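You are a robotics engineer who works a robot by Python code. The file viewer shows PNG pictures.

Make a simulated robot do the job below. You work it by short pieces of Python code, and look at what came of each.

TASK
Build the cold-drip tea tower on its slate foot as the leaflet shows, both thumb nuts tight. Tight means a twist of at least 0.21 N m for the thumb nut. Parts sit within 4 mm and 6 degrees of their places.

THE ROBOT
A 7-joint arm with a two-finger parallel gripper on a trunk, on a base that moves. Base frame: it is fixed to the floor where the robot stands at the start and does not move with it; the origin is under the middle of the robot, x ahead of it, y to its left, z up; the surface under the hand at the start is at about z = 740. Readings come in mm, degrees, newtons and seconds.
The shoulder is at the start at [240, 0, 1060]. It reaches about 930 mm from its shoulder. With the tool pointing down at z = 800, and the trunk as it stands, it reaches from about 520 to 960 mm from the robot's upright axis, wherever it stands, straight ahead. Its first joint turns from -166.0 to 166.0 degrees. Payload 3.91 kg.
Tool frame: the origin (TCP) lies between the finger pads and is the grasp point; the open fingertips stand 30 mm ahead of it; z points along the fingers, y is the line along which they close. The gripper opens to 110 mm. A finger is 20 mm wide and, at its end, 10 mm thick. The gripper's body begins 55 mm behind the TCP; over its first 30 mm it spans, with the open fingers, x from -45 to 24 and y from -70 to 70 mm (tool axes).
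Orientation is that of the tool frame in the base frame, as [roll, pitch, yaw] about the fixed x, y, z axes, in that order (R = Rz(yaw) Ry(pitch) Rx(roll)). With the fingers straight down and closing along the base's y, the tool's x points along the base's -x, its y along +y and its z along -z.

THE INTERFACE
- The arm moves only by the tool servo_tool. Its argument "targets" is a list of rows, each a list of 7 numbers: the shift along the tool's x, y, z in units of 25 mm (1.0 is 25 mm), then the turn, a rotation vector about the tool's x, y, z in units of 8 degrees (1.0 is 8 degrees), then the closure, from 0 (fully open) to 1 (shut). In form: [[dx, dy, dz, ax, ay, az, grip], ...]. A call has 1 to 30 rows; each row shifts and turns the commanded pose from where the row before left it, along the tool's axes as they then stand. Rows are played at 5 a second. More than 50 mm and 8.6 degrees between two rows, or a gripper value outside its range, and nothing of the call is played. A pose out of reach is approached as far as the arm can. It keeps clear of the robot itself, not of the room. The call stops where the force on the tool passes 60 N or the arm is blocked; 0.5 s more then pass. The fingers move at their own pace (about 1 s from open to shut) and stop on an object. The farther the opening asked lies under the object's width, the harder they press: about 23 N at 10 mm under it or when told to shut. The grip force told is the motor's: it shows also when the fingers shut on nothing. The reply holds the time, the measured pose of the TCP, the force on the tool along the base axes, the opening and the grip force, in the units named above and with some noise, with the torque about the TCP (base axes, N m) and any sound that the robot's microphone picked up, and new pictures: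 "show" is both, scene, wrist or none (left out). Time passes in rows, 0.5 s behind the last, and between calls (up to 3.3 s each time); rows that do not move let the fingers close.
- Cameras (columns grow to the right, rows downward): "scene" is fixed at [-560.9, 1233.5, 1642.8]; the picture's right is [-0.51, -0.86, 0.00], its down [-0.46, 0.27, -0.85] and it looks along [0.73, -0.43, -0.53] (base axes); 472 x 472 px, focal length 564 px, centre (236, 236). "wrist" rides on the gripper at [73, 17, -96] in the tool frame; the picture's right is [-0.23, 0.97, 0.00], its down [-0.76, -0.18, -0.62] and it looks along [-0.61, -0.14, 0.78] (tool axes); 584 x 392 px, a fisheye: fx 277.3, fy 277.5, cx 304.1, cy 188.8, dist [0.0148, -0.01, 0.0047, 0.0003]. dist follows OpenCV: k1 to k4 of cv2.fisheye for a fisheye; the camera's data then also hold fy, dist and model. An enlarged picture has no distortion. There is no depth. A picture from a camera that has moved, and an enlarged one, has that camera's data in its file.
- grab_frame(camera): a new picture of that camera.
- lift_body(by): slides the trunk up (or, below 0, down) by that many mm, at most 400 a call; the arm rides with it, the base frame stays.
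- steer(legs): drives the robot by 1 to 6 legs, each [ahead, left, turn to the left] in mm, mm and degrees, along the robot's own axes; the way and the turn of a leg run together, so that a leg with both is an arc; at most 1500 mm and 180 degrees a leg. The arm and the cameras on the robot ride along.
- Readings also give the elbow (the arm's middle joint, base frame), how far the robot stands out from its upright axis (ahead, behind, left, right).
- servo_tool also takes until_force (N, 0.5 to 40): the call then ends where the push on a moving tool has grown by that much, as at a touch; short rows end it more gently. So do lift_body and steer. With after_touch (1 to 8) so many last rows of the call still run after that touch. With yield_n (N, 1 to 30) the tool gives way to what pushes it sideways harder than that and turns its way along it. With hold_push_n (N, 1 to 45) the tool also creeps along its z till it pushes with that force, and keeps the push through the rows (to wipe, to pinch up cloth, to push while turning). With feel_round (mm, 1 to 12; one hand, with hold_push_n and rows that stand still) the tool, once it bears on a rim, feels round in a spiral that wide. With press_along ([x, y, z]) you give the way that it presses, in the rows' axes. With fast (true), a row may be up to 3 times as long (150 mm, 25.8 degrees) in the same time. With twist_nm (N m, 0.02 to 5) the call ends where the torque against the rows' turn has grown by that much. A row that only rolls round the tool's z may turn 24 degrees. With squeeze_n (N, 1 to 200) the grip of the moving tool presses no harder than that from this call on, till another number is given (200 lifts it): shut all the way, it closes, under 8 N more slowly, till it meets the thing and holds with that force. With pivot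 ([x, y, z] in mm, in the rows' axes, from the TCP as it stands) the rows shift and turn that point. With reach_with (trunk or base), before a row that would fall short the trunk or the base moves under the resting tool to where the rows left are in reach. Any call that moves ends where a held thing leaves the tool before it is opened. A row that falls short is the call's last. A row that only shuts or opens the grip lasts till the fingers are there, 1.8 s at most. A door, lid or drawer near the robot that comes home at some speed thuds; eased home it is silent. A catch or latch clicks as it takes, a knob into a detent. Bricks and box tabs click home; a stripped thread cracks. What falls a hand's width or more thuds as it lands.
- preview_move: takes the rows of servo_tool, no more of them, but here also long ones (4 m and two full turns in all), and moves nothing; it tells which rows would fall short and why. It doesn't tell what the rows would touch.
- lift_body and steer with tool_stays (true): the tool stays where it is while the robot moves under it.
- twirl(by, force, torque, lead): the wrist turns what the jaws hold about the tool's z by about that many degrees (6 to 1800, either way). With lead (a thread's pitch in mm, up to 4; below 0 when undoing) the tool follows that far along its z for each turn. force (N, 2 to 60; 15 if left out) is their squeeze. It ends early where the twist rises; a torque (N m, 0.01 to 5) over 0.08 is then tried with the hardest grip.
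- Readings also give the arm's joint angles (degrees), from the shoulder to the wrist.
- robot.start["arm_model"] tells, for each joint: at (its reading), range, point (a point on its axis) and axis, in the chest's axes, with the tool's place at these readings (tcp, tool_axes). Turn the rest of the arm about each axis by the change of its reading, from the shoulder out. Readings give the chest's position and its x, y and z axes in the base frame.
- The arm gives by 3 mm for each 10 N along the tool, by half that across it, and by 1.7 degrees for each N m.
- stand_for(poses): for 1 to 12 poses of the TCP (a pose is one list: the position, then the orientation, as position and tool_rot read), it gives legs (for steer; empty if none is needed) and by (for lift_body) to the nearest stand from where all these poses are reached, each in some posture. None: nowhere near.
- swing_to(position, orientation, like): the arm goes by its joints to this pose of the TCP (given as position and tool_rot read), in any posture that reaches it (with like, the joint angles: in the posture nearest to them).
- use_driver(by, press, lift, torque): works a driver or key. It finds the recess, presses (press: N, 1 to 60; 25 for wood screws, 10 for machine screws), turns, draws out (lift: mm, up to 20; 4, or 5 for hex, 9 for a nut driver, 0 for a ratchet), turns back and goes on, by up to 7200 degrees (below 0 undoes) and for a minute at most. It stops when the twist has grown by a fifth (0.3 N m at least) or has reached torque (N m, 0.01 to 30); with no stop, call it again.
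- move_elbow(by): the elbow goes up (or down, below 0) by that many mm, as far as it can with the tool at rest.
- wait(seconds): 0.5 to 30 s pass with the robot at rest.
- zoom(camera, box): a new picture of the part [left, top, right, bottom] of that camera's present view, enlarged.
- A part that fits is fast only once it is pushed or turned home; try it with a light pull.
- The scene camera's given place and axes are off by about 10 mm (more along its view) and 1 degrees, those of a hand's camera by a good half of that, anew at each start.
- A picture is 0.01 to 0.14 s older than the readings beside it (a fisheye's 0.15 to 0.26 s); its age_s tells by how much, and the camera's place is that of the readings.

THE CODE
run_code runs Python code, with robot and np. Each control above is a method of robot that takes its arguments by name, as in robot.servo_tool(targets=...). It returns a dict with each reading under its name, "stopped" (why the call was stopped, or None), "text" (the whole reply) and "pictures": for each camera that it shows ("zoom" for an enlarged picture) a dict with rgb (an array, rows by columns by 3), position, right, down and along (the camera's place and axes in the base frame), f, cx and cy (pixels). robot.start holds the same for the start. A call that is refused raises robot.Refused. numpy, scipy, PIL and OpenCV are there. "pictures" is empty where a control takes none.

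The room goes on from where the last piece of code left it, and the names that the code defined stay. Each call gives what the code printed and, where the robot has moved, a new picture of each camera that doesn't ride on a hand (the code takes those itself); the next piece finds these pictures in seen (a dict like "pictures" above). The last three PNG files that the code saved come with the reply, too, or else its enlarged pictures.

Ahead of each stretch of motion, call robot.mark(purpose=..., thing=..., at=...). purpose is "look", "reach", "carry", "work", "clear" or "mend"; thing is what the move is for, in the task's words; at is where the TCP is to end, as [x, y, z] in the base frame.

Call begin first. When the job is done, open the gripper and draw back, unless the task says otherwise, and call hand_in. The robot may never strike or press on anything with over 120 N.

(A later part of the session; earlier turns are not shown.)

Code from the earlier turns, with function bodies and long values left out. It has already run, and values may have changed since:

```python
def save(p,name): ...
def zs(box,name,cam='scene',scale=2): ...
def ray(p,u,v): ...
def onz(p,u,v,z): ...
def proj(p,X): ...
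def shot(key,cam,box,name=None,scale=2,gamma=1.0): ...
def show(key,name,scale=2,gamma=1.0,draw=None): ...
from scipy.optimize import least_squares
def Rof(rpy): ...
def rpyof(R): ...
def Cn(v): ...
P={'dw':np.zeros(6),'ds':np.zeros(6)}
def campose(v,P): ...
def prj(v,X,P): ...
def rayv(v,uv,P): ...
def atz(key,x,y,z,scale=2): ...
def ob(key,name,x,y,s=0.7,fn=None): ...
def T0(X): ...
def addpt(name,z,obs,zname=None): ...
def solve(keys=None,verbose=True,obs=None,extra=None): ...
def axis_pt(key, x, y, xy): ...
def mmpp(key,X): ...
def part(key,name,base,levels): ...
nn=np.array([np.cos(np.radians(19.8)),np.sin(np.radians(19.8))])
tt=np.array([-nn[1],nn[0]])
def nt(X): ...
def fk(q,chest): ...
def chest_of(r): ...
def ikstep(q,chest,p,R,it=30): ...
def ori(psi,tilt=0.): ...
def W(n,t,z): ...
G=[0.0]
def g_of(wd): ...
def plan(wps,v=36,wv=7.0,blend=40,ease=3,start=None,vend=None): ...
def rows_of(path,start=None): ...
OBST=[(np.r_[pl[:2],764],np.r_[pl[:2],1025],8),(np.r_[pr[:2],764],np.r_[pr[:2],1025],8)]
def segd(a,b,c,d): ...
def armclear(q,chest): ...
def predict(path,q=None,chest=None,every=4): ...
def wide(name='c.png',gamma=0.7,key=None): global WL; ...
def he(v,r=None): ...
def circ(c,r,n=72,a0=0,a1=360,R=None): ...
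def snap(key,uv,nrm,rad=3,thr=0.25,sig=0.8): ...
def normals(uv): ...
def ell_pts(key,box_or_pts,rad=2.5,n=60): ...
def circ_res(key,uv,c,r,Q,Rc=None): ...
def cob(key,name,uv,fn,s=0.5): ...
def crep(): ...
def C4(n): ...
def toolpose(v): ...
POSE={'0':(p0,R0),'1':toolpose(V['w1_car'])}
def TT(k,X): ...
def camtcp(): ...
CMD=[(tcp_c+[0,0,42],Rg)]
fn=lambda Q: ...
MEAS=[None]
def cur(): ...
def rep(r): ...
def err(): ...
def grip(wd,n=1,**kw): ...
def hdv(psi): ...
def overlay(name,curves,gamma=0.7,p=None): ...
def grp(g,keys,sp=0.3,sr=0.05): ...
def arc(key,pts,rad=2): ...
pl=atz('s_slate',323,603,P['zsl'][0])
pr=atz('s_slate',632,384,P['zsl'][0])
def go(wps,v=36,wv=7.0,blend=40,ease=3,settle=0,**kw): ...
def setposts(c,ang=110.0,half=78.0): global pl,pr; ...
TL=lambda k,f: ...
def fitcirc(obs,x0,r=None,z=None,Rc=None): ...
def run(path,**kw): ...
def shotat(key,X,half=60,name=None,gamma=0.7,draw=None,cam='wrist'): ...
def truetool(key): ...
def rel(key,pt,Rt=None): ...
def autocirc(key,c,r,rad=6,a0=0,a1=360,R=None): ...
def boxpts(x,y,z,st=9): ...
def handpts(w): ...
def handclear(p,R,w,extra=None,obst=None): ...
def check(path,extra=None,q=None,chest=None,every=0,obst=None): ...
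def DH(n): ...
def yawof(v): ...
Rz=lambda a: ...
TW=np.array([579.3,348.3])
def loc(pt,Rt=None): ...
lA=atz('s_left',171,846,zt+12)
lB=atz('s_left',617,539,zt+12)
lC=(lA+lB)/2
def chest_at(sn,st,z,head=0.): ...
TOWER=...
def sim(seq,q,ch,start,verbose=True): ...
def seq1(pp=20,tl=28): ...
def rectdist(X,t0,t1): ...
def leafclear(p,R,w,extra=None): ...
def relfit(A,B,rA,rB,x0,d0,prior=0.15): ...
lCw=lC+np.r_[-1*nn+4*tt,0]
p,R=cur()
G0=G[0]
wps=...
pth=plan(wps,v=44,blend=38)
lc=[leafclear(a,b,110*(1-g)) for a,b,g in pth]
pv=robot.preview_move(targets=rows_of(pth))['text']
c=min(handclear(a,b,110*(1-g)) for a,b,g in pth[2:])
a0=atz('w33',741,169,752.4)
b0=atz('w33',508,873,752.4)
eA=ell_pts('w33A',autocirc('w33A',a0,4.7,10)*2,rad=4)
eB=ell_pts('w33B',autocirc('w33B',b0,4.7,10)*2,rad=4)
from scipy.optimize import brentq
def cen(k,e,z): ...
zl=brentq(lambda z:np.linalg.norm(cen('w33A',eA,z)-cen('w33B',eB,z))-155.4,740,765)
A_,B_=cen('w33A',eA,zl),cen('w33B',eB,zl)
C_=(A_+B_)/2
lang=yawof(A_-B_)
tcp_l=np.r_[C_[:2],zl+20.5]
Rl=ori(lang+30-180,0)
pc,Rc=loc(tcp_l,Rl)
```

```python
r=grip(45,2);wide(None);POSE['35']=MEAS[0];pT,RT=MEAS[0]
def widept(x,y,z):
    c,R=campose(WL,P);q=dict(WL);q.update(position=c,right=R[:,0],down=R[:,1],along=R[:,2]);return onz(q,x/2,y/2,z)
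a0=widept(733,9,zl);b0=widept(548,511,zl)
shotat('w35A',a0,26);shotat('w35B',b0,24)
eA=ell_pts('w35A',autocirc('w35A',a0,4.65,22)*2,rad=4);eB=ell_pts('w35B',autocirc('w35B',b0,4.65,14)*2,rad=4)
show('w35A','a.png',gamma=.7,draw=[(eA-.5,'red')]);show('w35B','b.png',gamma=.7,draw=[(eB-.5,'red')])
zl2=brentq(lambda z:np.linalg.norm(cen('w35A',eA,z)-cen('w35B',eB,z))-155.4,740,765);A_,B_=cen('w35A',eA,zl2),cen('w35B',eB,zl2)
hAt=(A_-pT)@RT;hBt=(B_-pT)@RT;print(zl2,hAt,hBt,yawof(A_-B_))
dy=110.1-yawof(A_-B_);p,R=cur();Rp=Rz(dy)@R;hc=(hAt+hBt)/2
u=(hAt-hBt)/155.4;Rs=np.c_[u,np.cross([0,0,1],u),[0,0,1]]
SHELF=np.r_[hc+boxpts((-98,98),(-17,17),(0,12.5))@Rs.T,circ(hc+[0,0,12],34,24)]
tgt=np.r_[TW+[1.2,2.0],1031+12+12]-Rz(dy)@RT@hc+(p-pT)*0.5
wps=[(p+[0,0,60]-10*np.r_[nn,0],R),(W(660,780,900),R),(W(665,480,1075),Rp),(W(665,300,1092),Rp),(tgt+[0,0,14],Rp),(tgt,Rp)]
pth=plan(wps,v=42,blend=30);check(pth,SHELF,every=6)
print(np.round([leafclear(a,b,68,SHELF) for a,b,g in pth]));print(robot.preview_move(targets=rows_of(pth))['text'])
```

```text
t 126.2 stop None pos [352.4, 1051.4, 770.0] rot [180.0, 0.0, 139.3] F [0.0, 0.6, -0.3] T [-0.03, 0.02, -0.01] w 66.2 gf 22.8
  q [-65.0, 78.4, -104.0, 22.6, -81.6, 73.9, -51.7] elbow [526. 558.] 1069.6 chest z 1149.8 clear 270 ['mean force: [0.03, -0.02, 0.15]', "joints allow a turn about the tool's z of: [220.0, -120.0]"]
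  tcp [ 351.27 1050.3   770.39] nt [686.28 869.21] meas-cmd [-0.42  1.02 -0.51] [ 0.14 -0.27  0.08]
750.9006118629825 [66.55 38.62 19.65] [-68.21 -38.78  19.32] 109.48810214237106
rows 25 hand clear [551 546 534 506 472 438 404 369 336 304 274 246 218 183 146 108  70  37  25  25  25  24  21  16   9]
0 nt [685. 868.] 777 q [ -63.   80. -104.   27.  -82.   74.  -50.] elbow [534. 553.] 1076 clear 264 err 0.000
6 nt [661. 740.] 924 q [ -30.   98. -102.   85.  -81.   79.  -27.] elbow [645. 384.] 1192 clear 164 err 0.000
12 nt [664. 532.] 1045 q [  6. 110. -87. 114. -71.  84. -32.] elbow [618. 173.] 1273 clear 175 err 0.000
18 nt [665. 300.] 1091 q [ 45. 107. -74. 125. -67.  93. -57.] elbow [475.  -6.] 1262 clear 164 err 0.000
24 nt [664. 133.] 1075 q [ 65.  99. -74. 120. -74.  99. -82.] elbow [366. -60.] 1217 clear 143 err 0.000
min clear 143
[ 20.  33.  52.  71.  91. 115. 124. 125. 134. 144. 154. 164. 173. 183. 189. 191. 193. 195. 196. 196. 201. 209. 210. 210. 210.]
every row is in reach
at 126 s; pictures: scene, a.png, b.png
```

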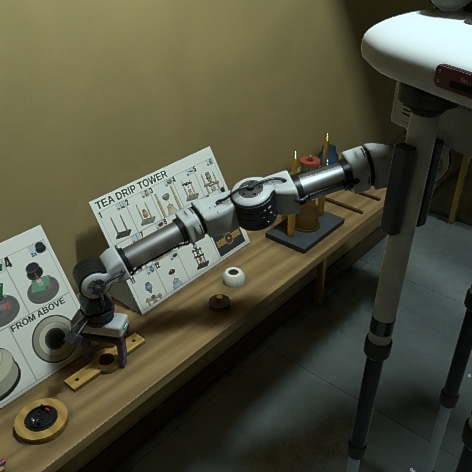

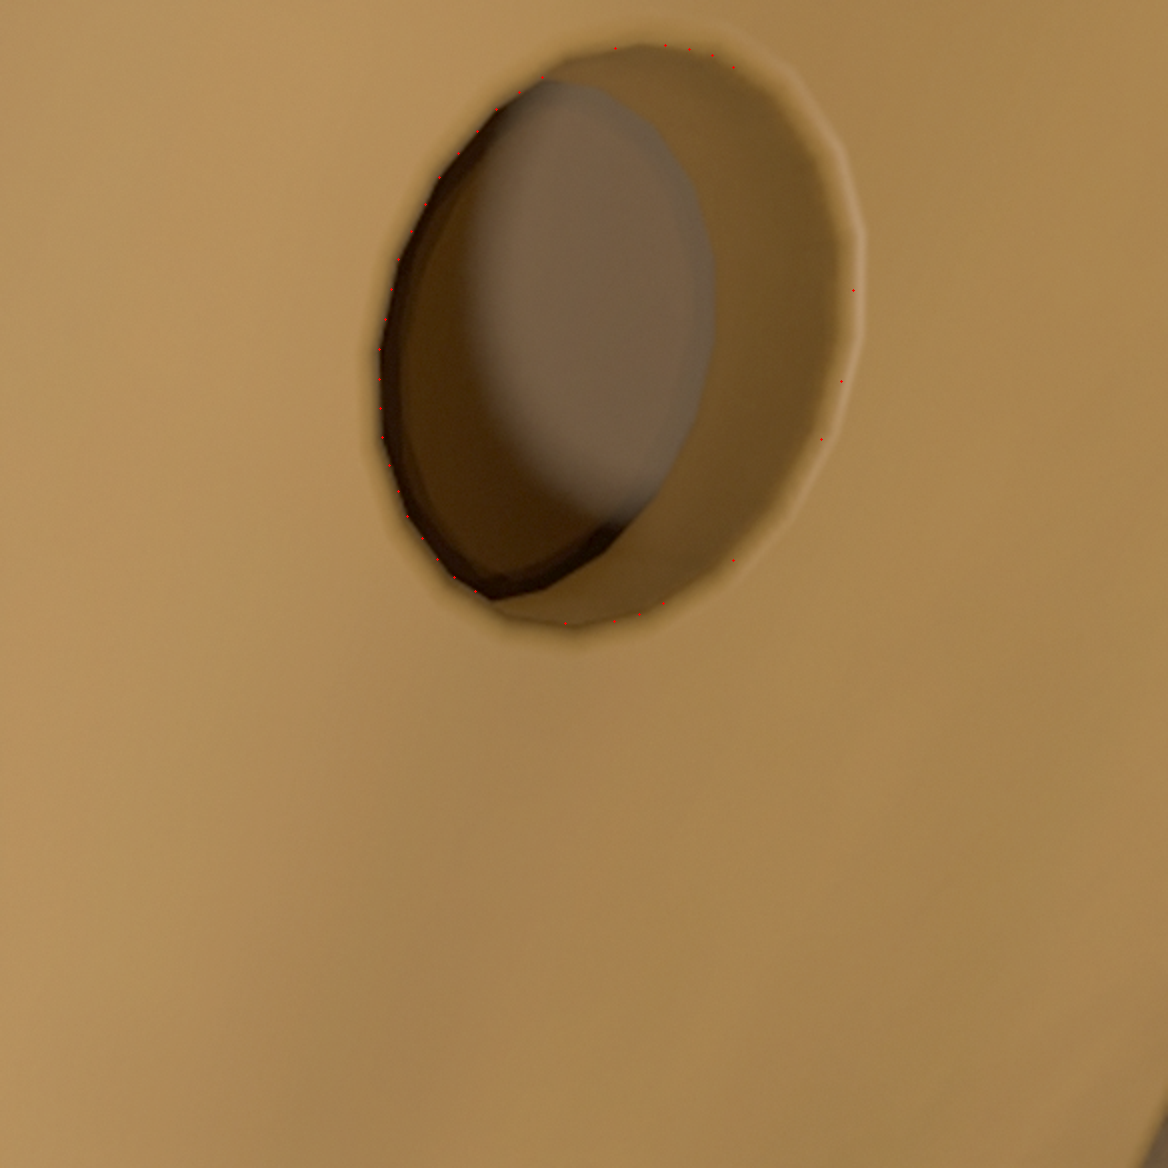

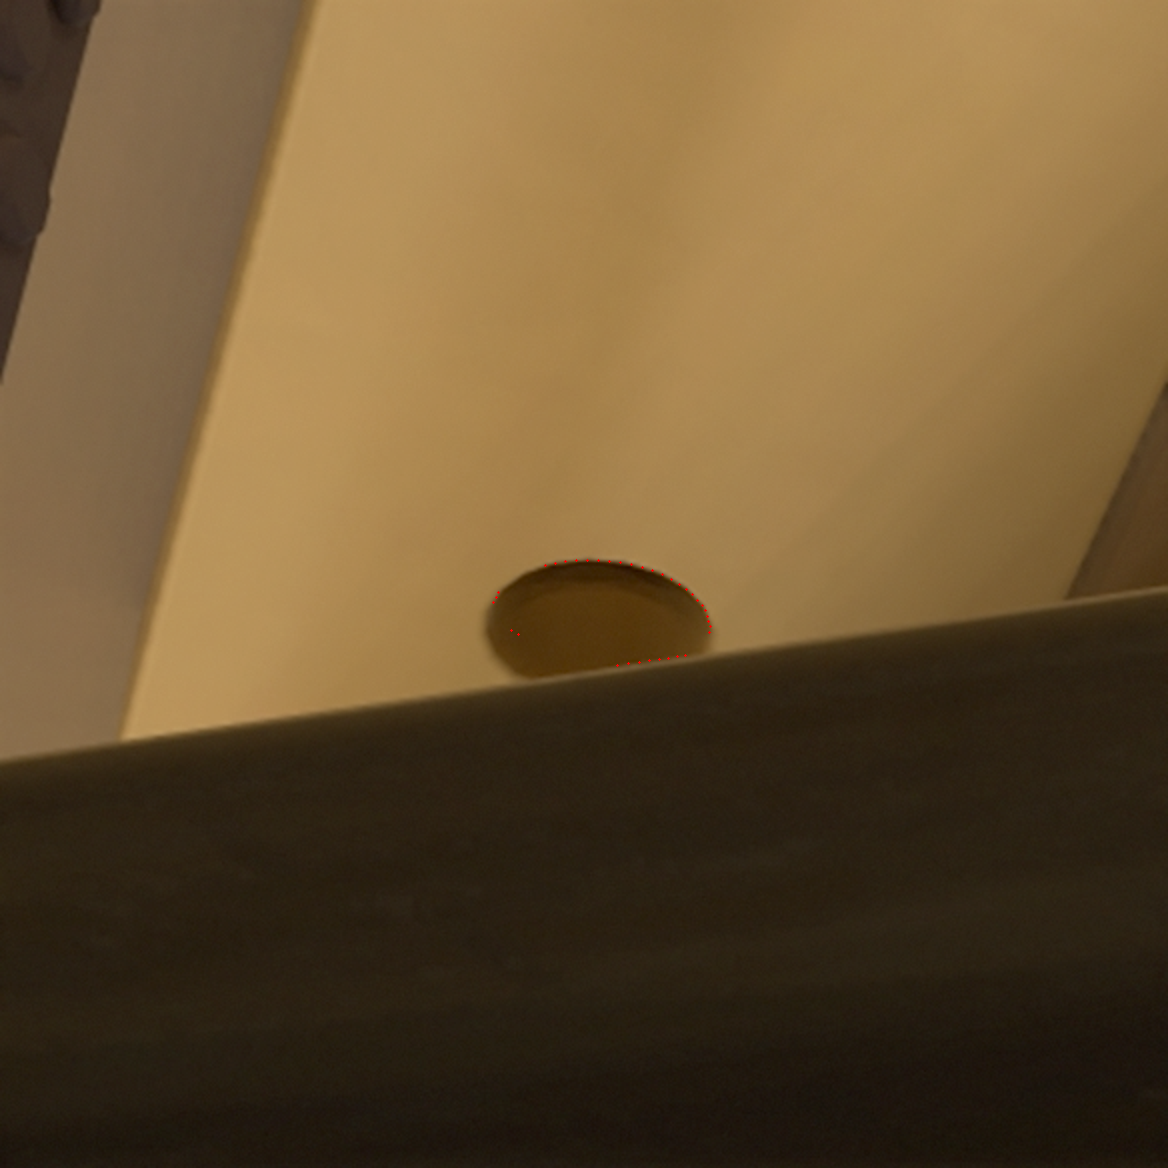

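```python
eB=arc('w35B',[(520,675),(492,645),(490,612),(515,580),(560,562),(610,561),(665,574),(703,605),(712,635)],3)
def cen(k,e,z,r=None):
    x0=atz(k,*(e.mean(0)*2),z)[:2]
    if r: return np.r_[least_squares(lambda x:circ_res(k,e,np.r_[x,z],r,P),x0,loss='soft_l1').x,z]
    return np.r_[least_squares(lambda x:circ_res(k,e,np.r_[x[:2],z],x[2],P),np.r_[x0,4.7],loss='soft_l1').x[:2],z]
zl2=brentq(lambda z:np.linalg.norm(cen('w35A',eA,z)-cen('w35B',eB,z,4.62))-155.4,740,765);A_,B_=cen('w35A',eA,zl2),cen('w35B',eB,zl2,4.62)
hAt=(A_-pT)@RT;hBt=(B_-pT)@RT;print(zl2,hAt,hBt,yawof(A_-B_))
dy=110.1-yawof(A_-B_);Rp=Rz(dy)@R;hc=(hAt+hBt)/2
tgt=np.r_[TW+[1.2,2.0],1031+10+12]-Rz(dy)@RT@hc+(p-pT)*0.5
wps=[(p+[0,0,60]-10*np.r_[nn,0],R),(W(660,780,900),R),(W(665,480,1075),Rp),(W(665,300,1092),Rp),(tgt+[0,0,16],Rp),(tgt,Rp)]
robot.mark(purpose='carry',thing='light shelf',at=[float(x) for x in tgt-[0,0,32]])
r=go(wps,v=42,blend=28,settle=2);POSE['36']=MEAS[0]
wide();shotat('w36A',TT('36',hAt),40,'a.png',draw=[circ([*pl,1031.5],2.95,24),circ(TT('36',hAt),4.62,24)])
shotat('s36',np.r_[TW,1035],30,'b.png',0.6,cam='scene')
```

```text
751.5539623908386 [66.58 38.48 18.99] [-68.13 -38.99  18.67] 109.4532121310625
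t 131.7 stop None pos [580.0, 349.3, 1072.1] rot [-179.9, 0.0, 139.8] F [-0.4, 0.3, 0.1] T [0.02, -0.02, 0.05] w 66.2 gf 23.8
  q [65.5, 101.1, -76.0, 121.1, -73.3, 96.1, -82.2] elbow [360. -60.] 1227.6 chest z 1151.6 clear 140 ['mean force: [-0.02, -0.04, -0.84]', "joints allow a turn about the tool's z of: [140.0, -90.0]"]
  tcp [ 578.59  348.67 1072.55] nt [662.49 132.07] meas-cmd [-1.68 -1.76  0.46] [-0.13 -0.12 -0.03]
at 132 s; pictures: scene, c.png, a.png, b.png
```

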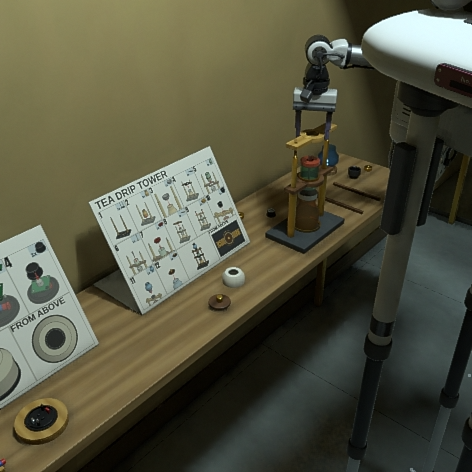

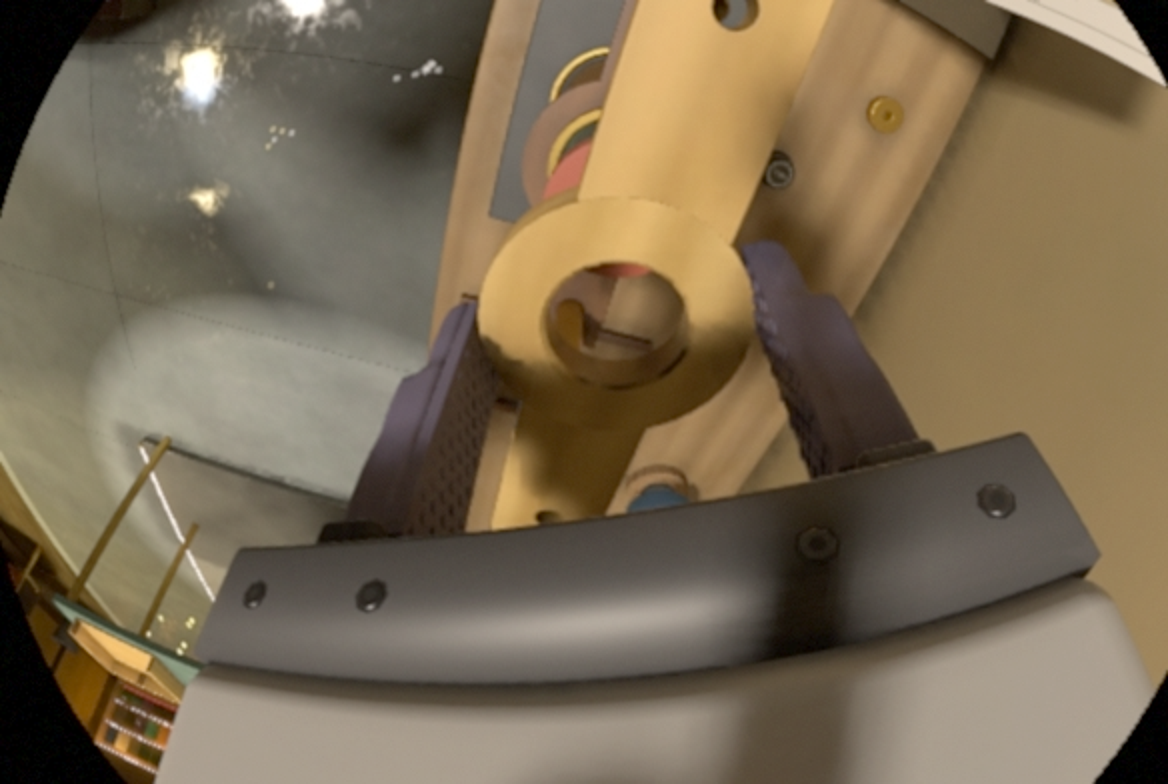

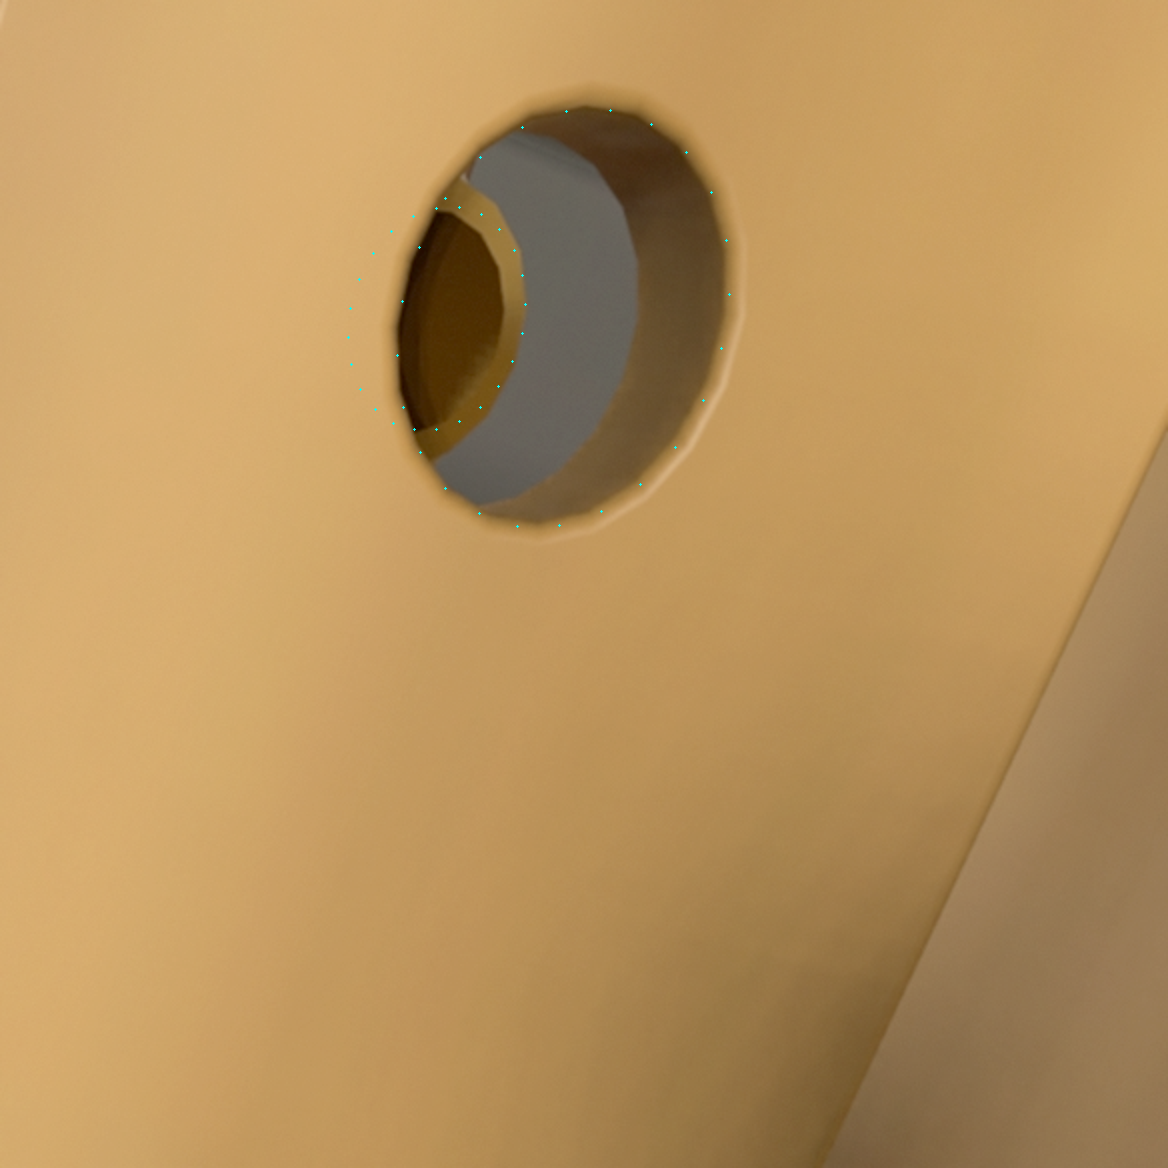

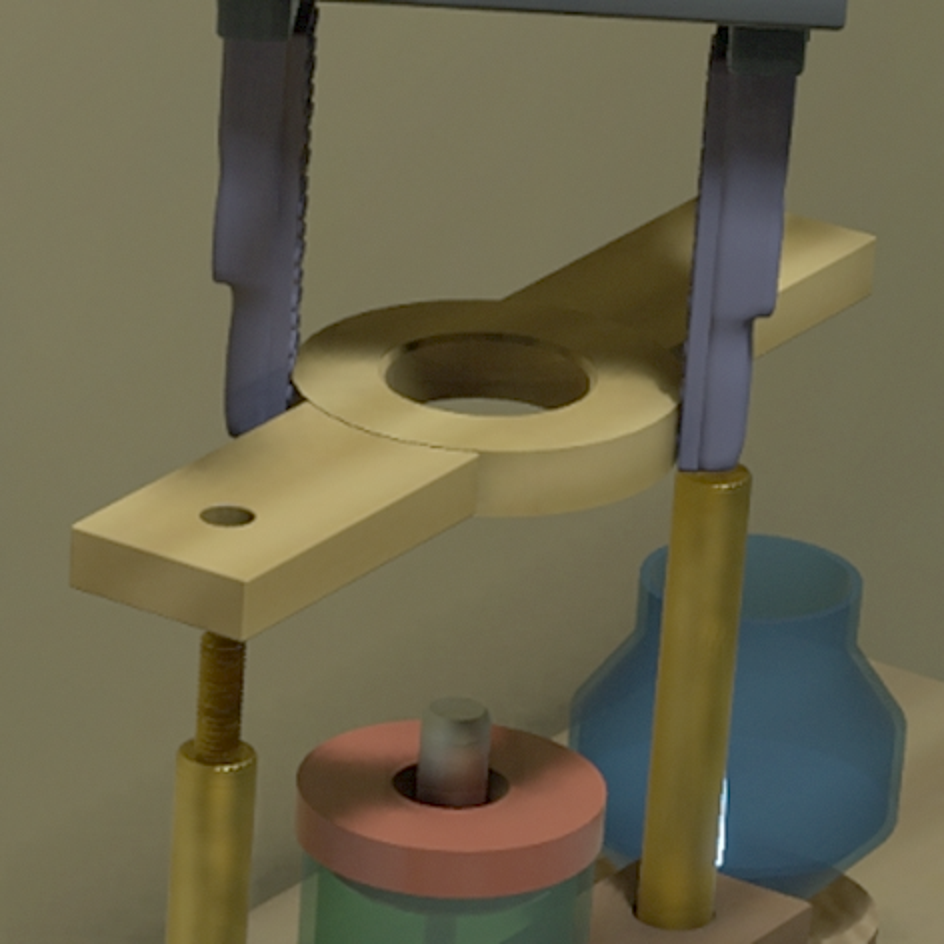

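```python
hA,hB=TT('36',hAt),TT('36',hBt)
tip=fitcirc([('w36A',arc('w36A',[(442,210),(478,229),(497,265),(503,315),(488,368),(458,410),(420,430)],3))],[*pl,0,2.95],z=hA[2]-21.6,r=2.95)
print('tip-hole',nt(tip[:2]-hA[:2]))
shotat('w36P',np.r_[pr,925],30,'a.png',0.6,draw=[circ([*pr,921],6.7,24),circ([*pr,945],6.7,24)])
u=(hA-hB)/np.linalg.norm(hA-hB);nv=np.cross(u,[0,0,1]);cC=(hA+hB)/2
# shelf corners from the first scene picture of it, relative to its holes
ul=(lA-lB)/np.linalg.norm(lA-lB);nl=np.cross(ul,[0,0,1])
cs={n:atz('s_left',*xy,752.4)-lC for n,xy in dict(c1=(72,860),c2=(152,921),c4=(709,531)).items()}
cs={n:np.array([x@ul,x@nl]) for n,x in cs.items()};print(cs)
for n,xy in dict(c1=(72,526),c2=(246,584),c4=(876,236)).items(): print(n,axis_pt('s36',*xy,(cC+cs[n][0]*u+cs[n][1]*nv)[:2]))
print('holeA',axis_pt('s36',227.5,516,hA[:2]),'ring',axis_pt('s36',487,373,cC[:2]))
print('postL vs hole A',axis_pt('s36',216,757,hA[:2]),axis_pt('s36',222,645,hA[:2]))
print('postR vs hole B',axis_pt('s36',712.5,490,hB[:2]),axis_pt('s36',675.5,900,hB[:2]))
```

```text
fit [ 551.96  420.73 1031.85    2.95] rms 0.72 n 27
tip-hole [-0.5  -0.06]
{'c1': array([98.02, 16.12]), 'c2': array([ 96.89, -18.15]), 'c4': array([-97.38, -17.92])}
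c1 (np.float64(1053.4125286724266), array(-0.35))
c2 (np.float64(1052.0418241379925), array(-0.6))
c4 (np.float64(1053.14222550092), array(-0.83))
holeA (np.float64(1052.821076594133), array(-1.27)) ring (np.float64(1053.5032781960595), array(-0.99))
postL vs hole A (np.float64(1008.9387517834093), array(-1.37)) (np.float64(1029.5085960847298), array(-1.44))
postR vs hole B (np.float64(1006.2872131782361), array(-1.17)) (np.float64(924.5552284384221), array(-0.52))
at 132 s; pictures: a.png
```

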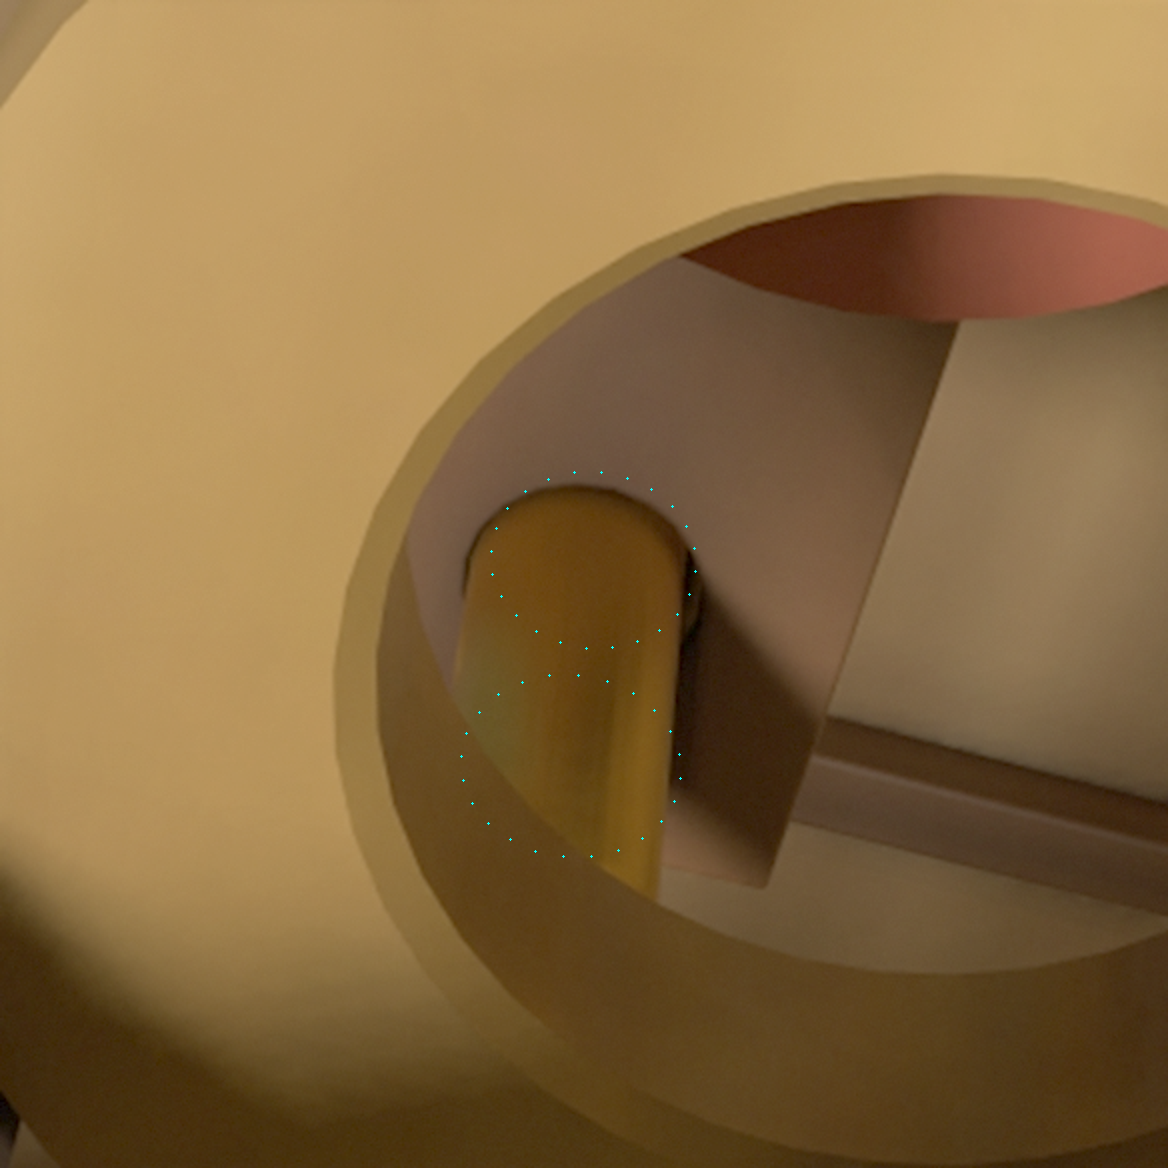

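```python
p,R=cur();d=-0.55*nn-0.05*tt
path=[(p+[*(d*min(1,z/3)),-z],R,G[0]) for z in [3,6,8,10,12,14,17,21,25,28,30.5,33,35.5,38]]
r=run(path,until_force=4)
print('travel',MEAS[0][0][2]-POSE['36'][0][2],r['position'][2]-1072.1)
wide();shotat('s37',np.r_[TW,1015],30,'b.png',0.6,cam='scene')
```

```text
t 133.6 stop stopped in row 7: the force on the tool changed by as much as was asked; the commanded pose now lies on the row's line, as far along as the tool got pos [578.9, 351.6, 1061.2] rot [-179.9, 0.0, 139.8] F [-0.3, -0.2, 0.3] T [-0.01, 0.0, 0.04] w 66.2 gf 23.0
  q [65.3, 100.4, -77.1, 121.7, -74.3, 95.4, -81.8] elbow [365. -60.] 1224.7 chest z 1151.5 clear 131 ["joints allow a turn about the tool's z of: [160.0, -90.0]", "stopped in row 7: the force on the tool changed by as much as was asked; the commanded pose now lies on the row's line, as far along as the tool got"]
  tcp [ 578.34  351.22 1061.38] nt [663.12 134.55] meas-cmd [-1.42  1.02  0.  ] [-0.03 -0.16 -0.04]
travel -11.170652348926524 -10.899999999999864
at 134 s; pictures: scene, c.png, b.png
```

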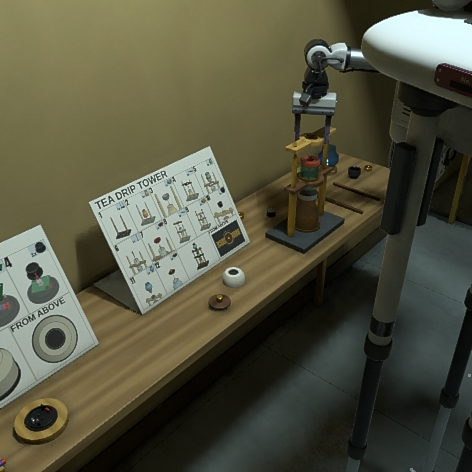

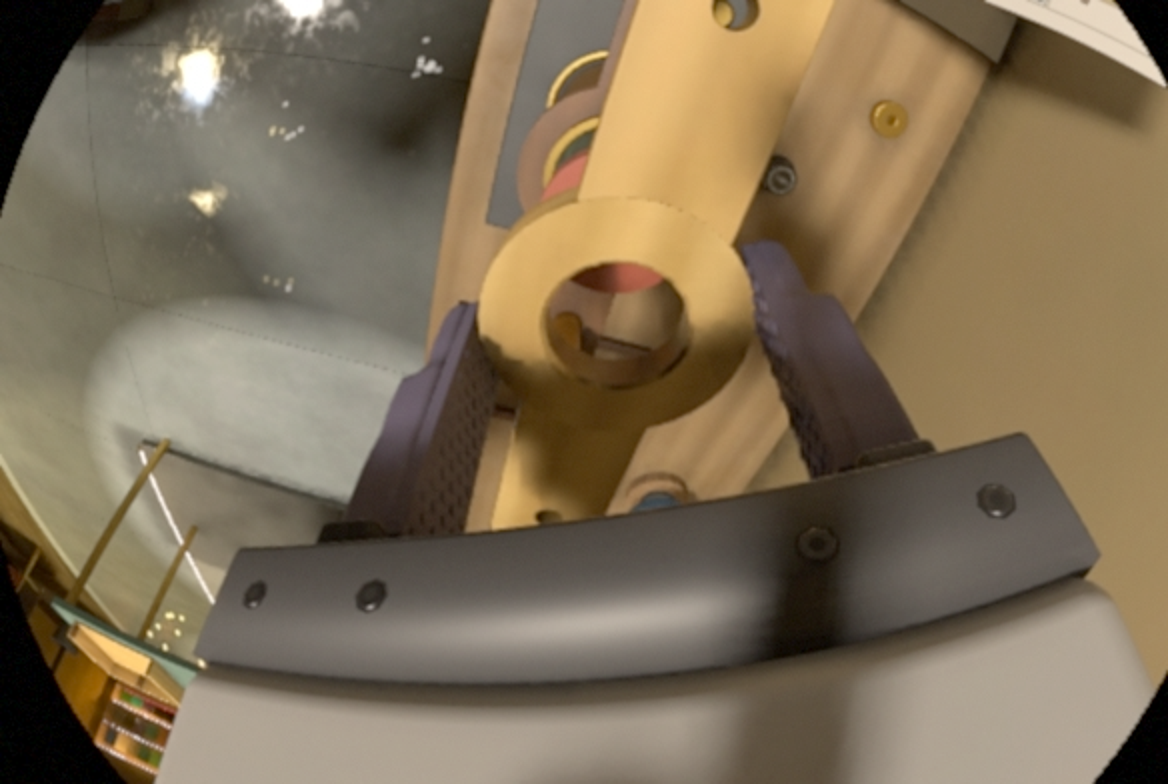

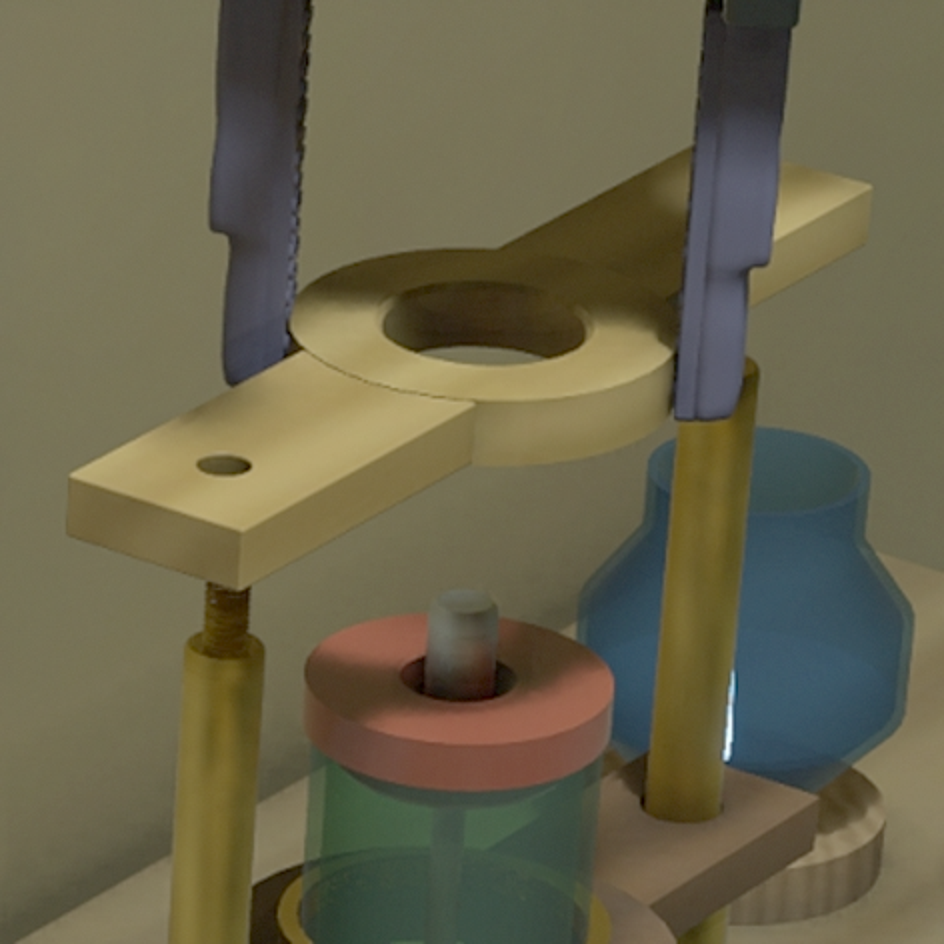

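```python
POSE['37']=MEAS[0];hA,hB=TT('37',hAt),TT('37',hBt)
shotat('w37A',hA,30,'a.png',draw=[circ(hA-[0,0,12],4.62,24),circ(hA,4.62,24)])
shotat('w37P',np.r_[pr,925],30,'b.png',0.6,draw=[circ([*hB[:2],921],6.7,24),circ([*hB[:2],945],6.7,24)])
print('holeA',axis_pt('s37',224,465,hA[:2]),'ring',axis_pt('s37',484,322,((hA+hB)/2)[:2]))
print('postL vs hole A',axis_pt('s37',224,648,hA[:2]),'postR vs hole B',axis_pt('s37',684,790,hB[:2]),axis_pt('s37',715,430,hB[:2]))
print(CMD[0][0],MEAS[0][0])
```

```text
holeA (np.float64(1043.4235742297803), array(-1.84)) ring (np.float64(1043.8588818462913), array(-1.68))
postL vs hole A (np.float64(1010.0806386024411), array(-3.37)) postR vs hole B (np.float64(926.0374061834922), array(-2.44)) (np.float64(997.9043803703516), array(-2.75))
[ 579.76  350.2  1061.38] [ 578.34  351.22 1061.38]
at 134 s; pictures: a.png, b.png
```

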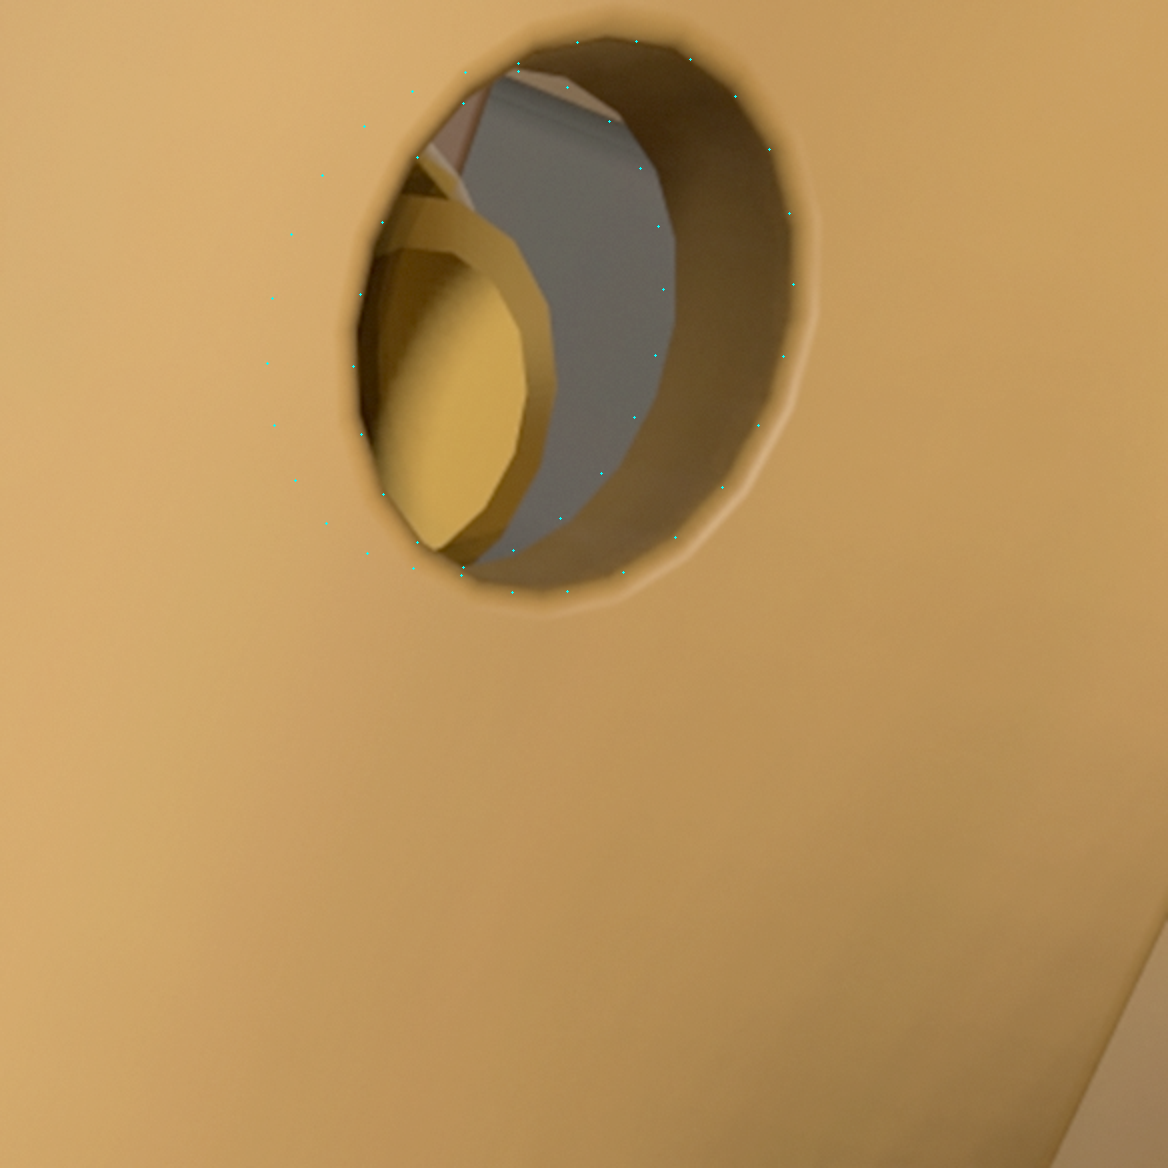

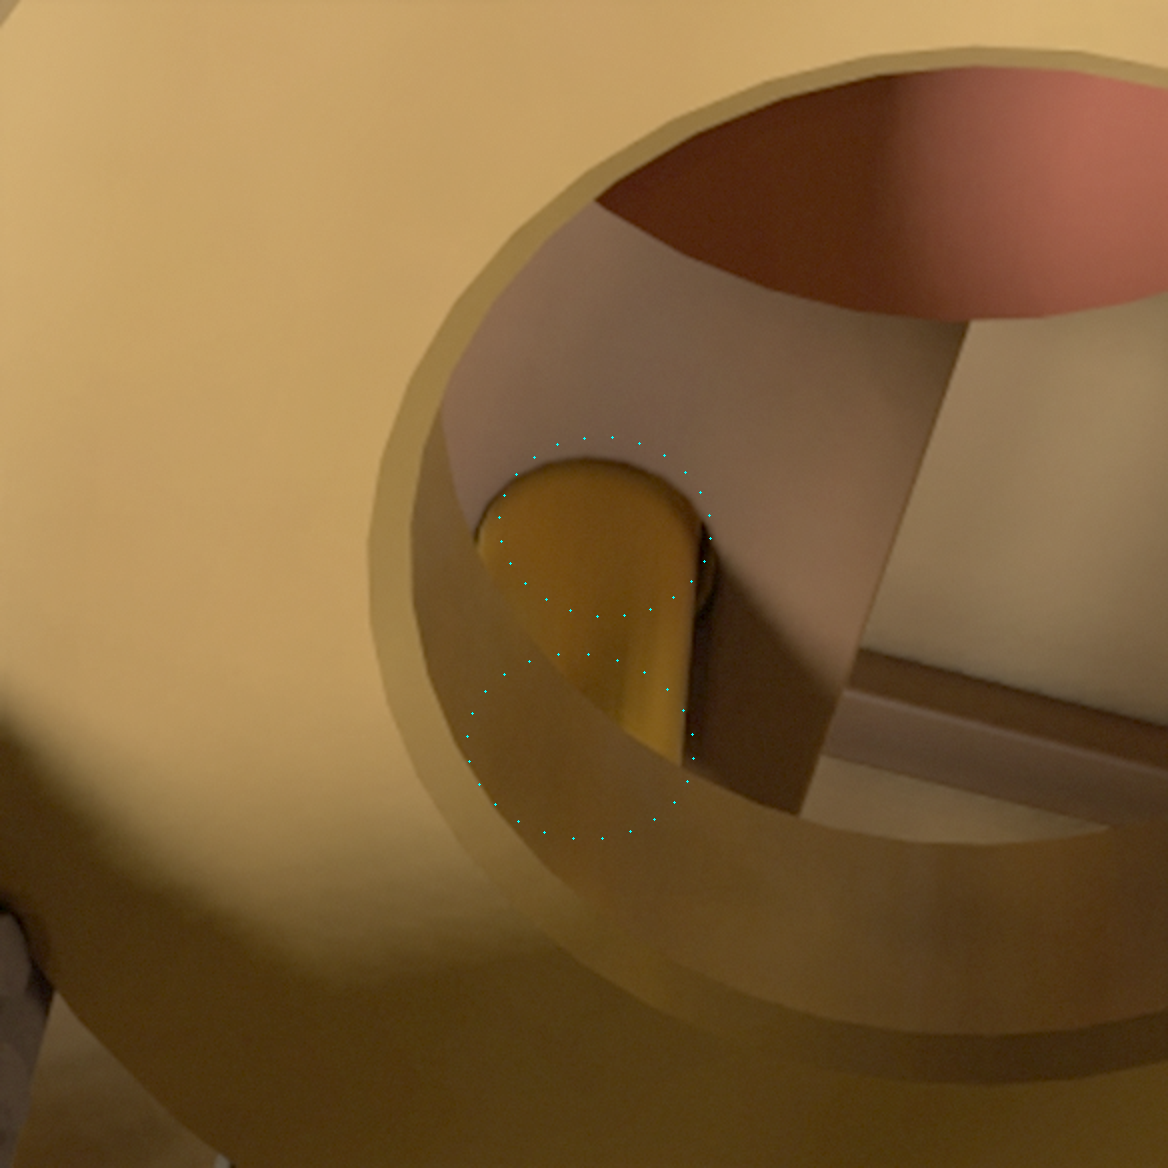

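```python
tip=fitcirc([('w37A',arc('w37A',[(378,258),(410,249),(455,253),(497,285),(522,345),(524,420),(495,495),(440,547)],3))],[*pl,0,2.95],z=hA[2]-11.3,r=2.95)
d=tip[:2]-hA[:2];print('tip-hole',d,nt(d))
p,R=cur()
r=run([(p+[*(d*0.5),0.7],R,G[0]),(p+[*d,0.7],R,G[0])]+[(p+[*d,0.7],R,G[0])]*2)
POSE['38']=MEAS[0];hA,hB=TT('38',hAt),TT('38',hBt);wide(None)
shotat('w38A',hA,30,'a.png',draw=[circ(hA-[0,0,12],2.95,24),circ(hA,4.62,24)])
shotat('w38P',np.r_[pr,925],30,'b.png',0.6,draw=[circ([*hB[:2],921],6.7,24),circ([*hB[:2],945],6.7,24)])
```

```text
fit [ 551.93  421.46 1031.08    2.95] rms 0.38 n 30
tip-hole [-0.27 -2.09] [-0.96 -1.87]
t 134.4 stop None pos [578.9, 350.1, 1062.0] rot [-179.9, 0.0, 139.8] F [-0.6, 0.1, -0.3] T [0.01, 0.06, 0.01] w 66.2 gf 23.5
  q [65.7, 100.4, -77.0, 121.9, -74.3, 95.4, -81.9] elbow [363. -60.] 1227.3 chest z 1151.6 clear 131 ['mean force: [0.29, -0.1, -0.89]', "joints allow a turn about the tool's z of: [160.0, -90.0]"]
  tcp [ 578.16  349.57 1062.76] nt [662.39 133.06] meas-cmd [-1.33  1.46  0.69] [-0.06 -0.23 -0.04]
at 134 s; pictures: scene, a.png, b.png
```

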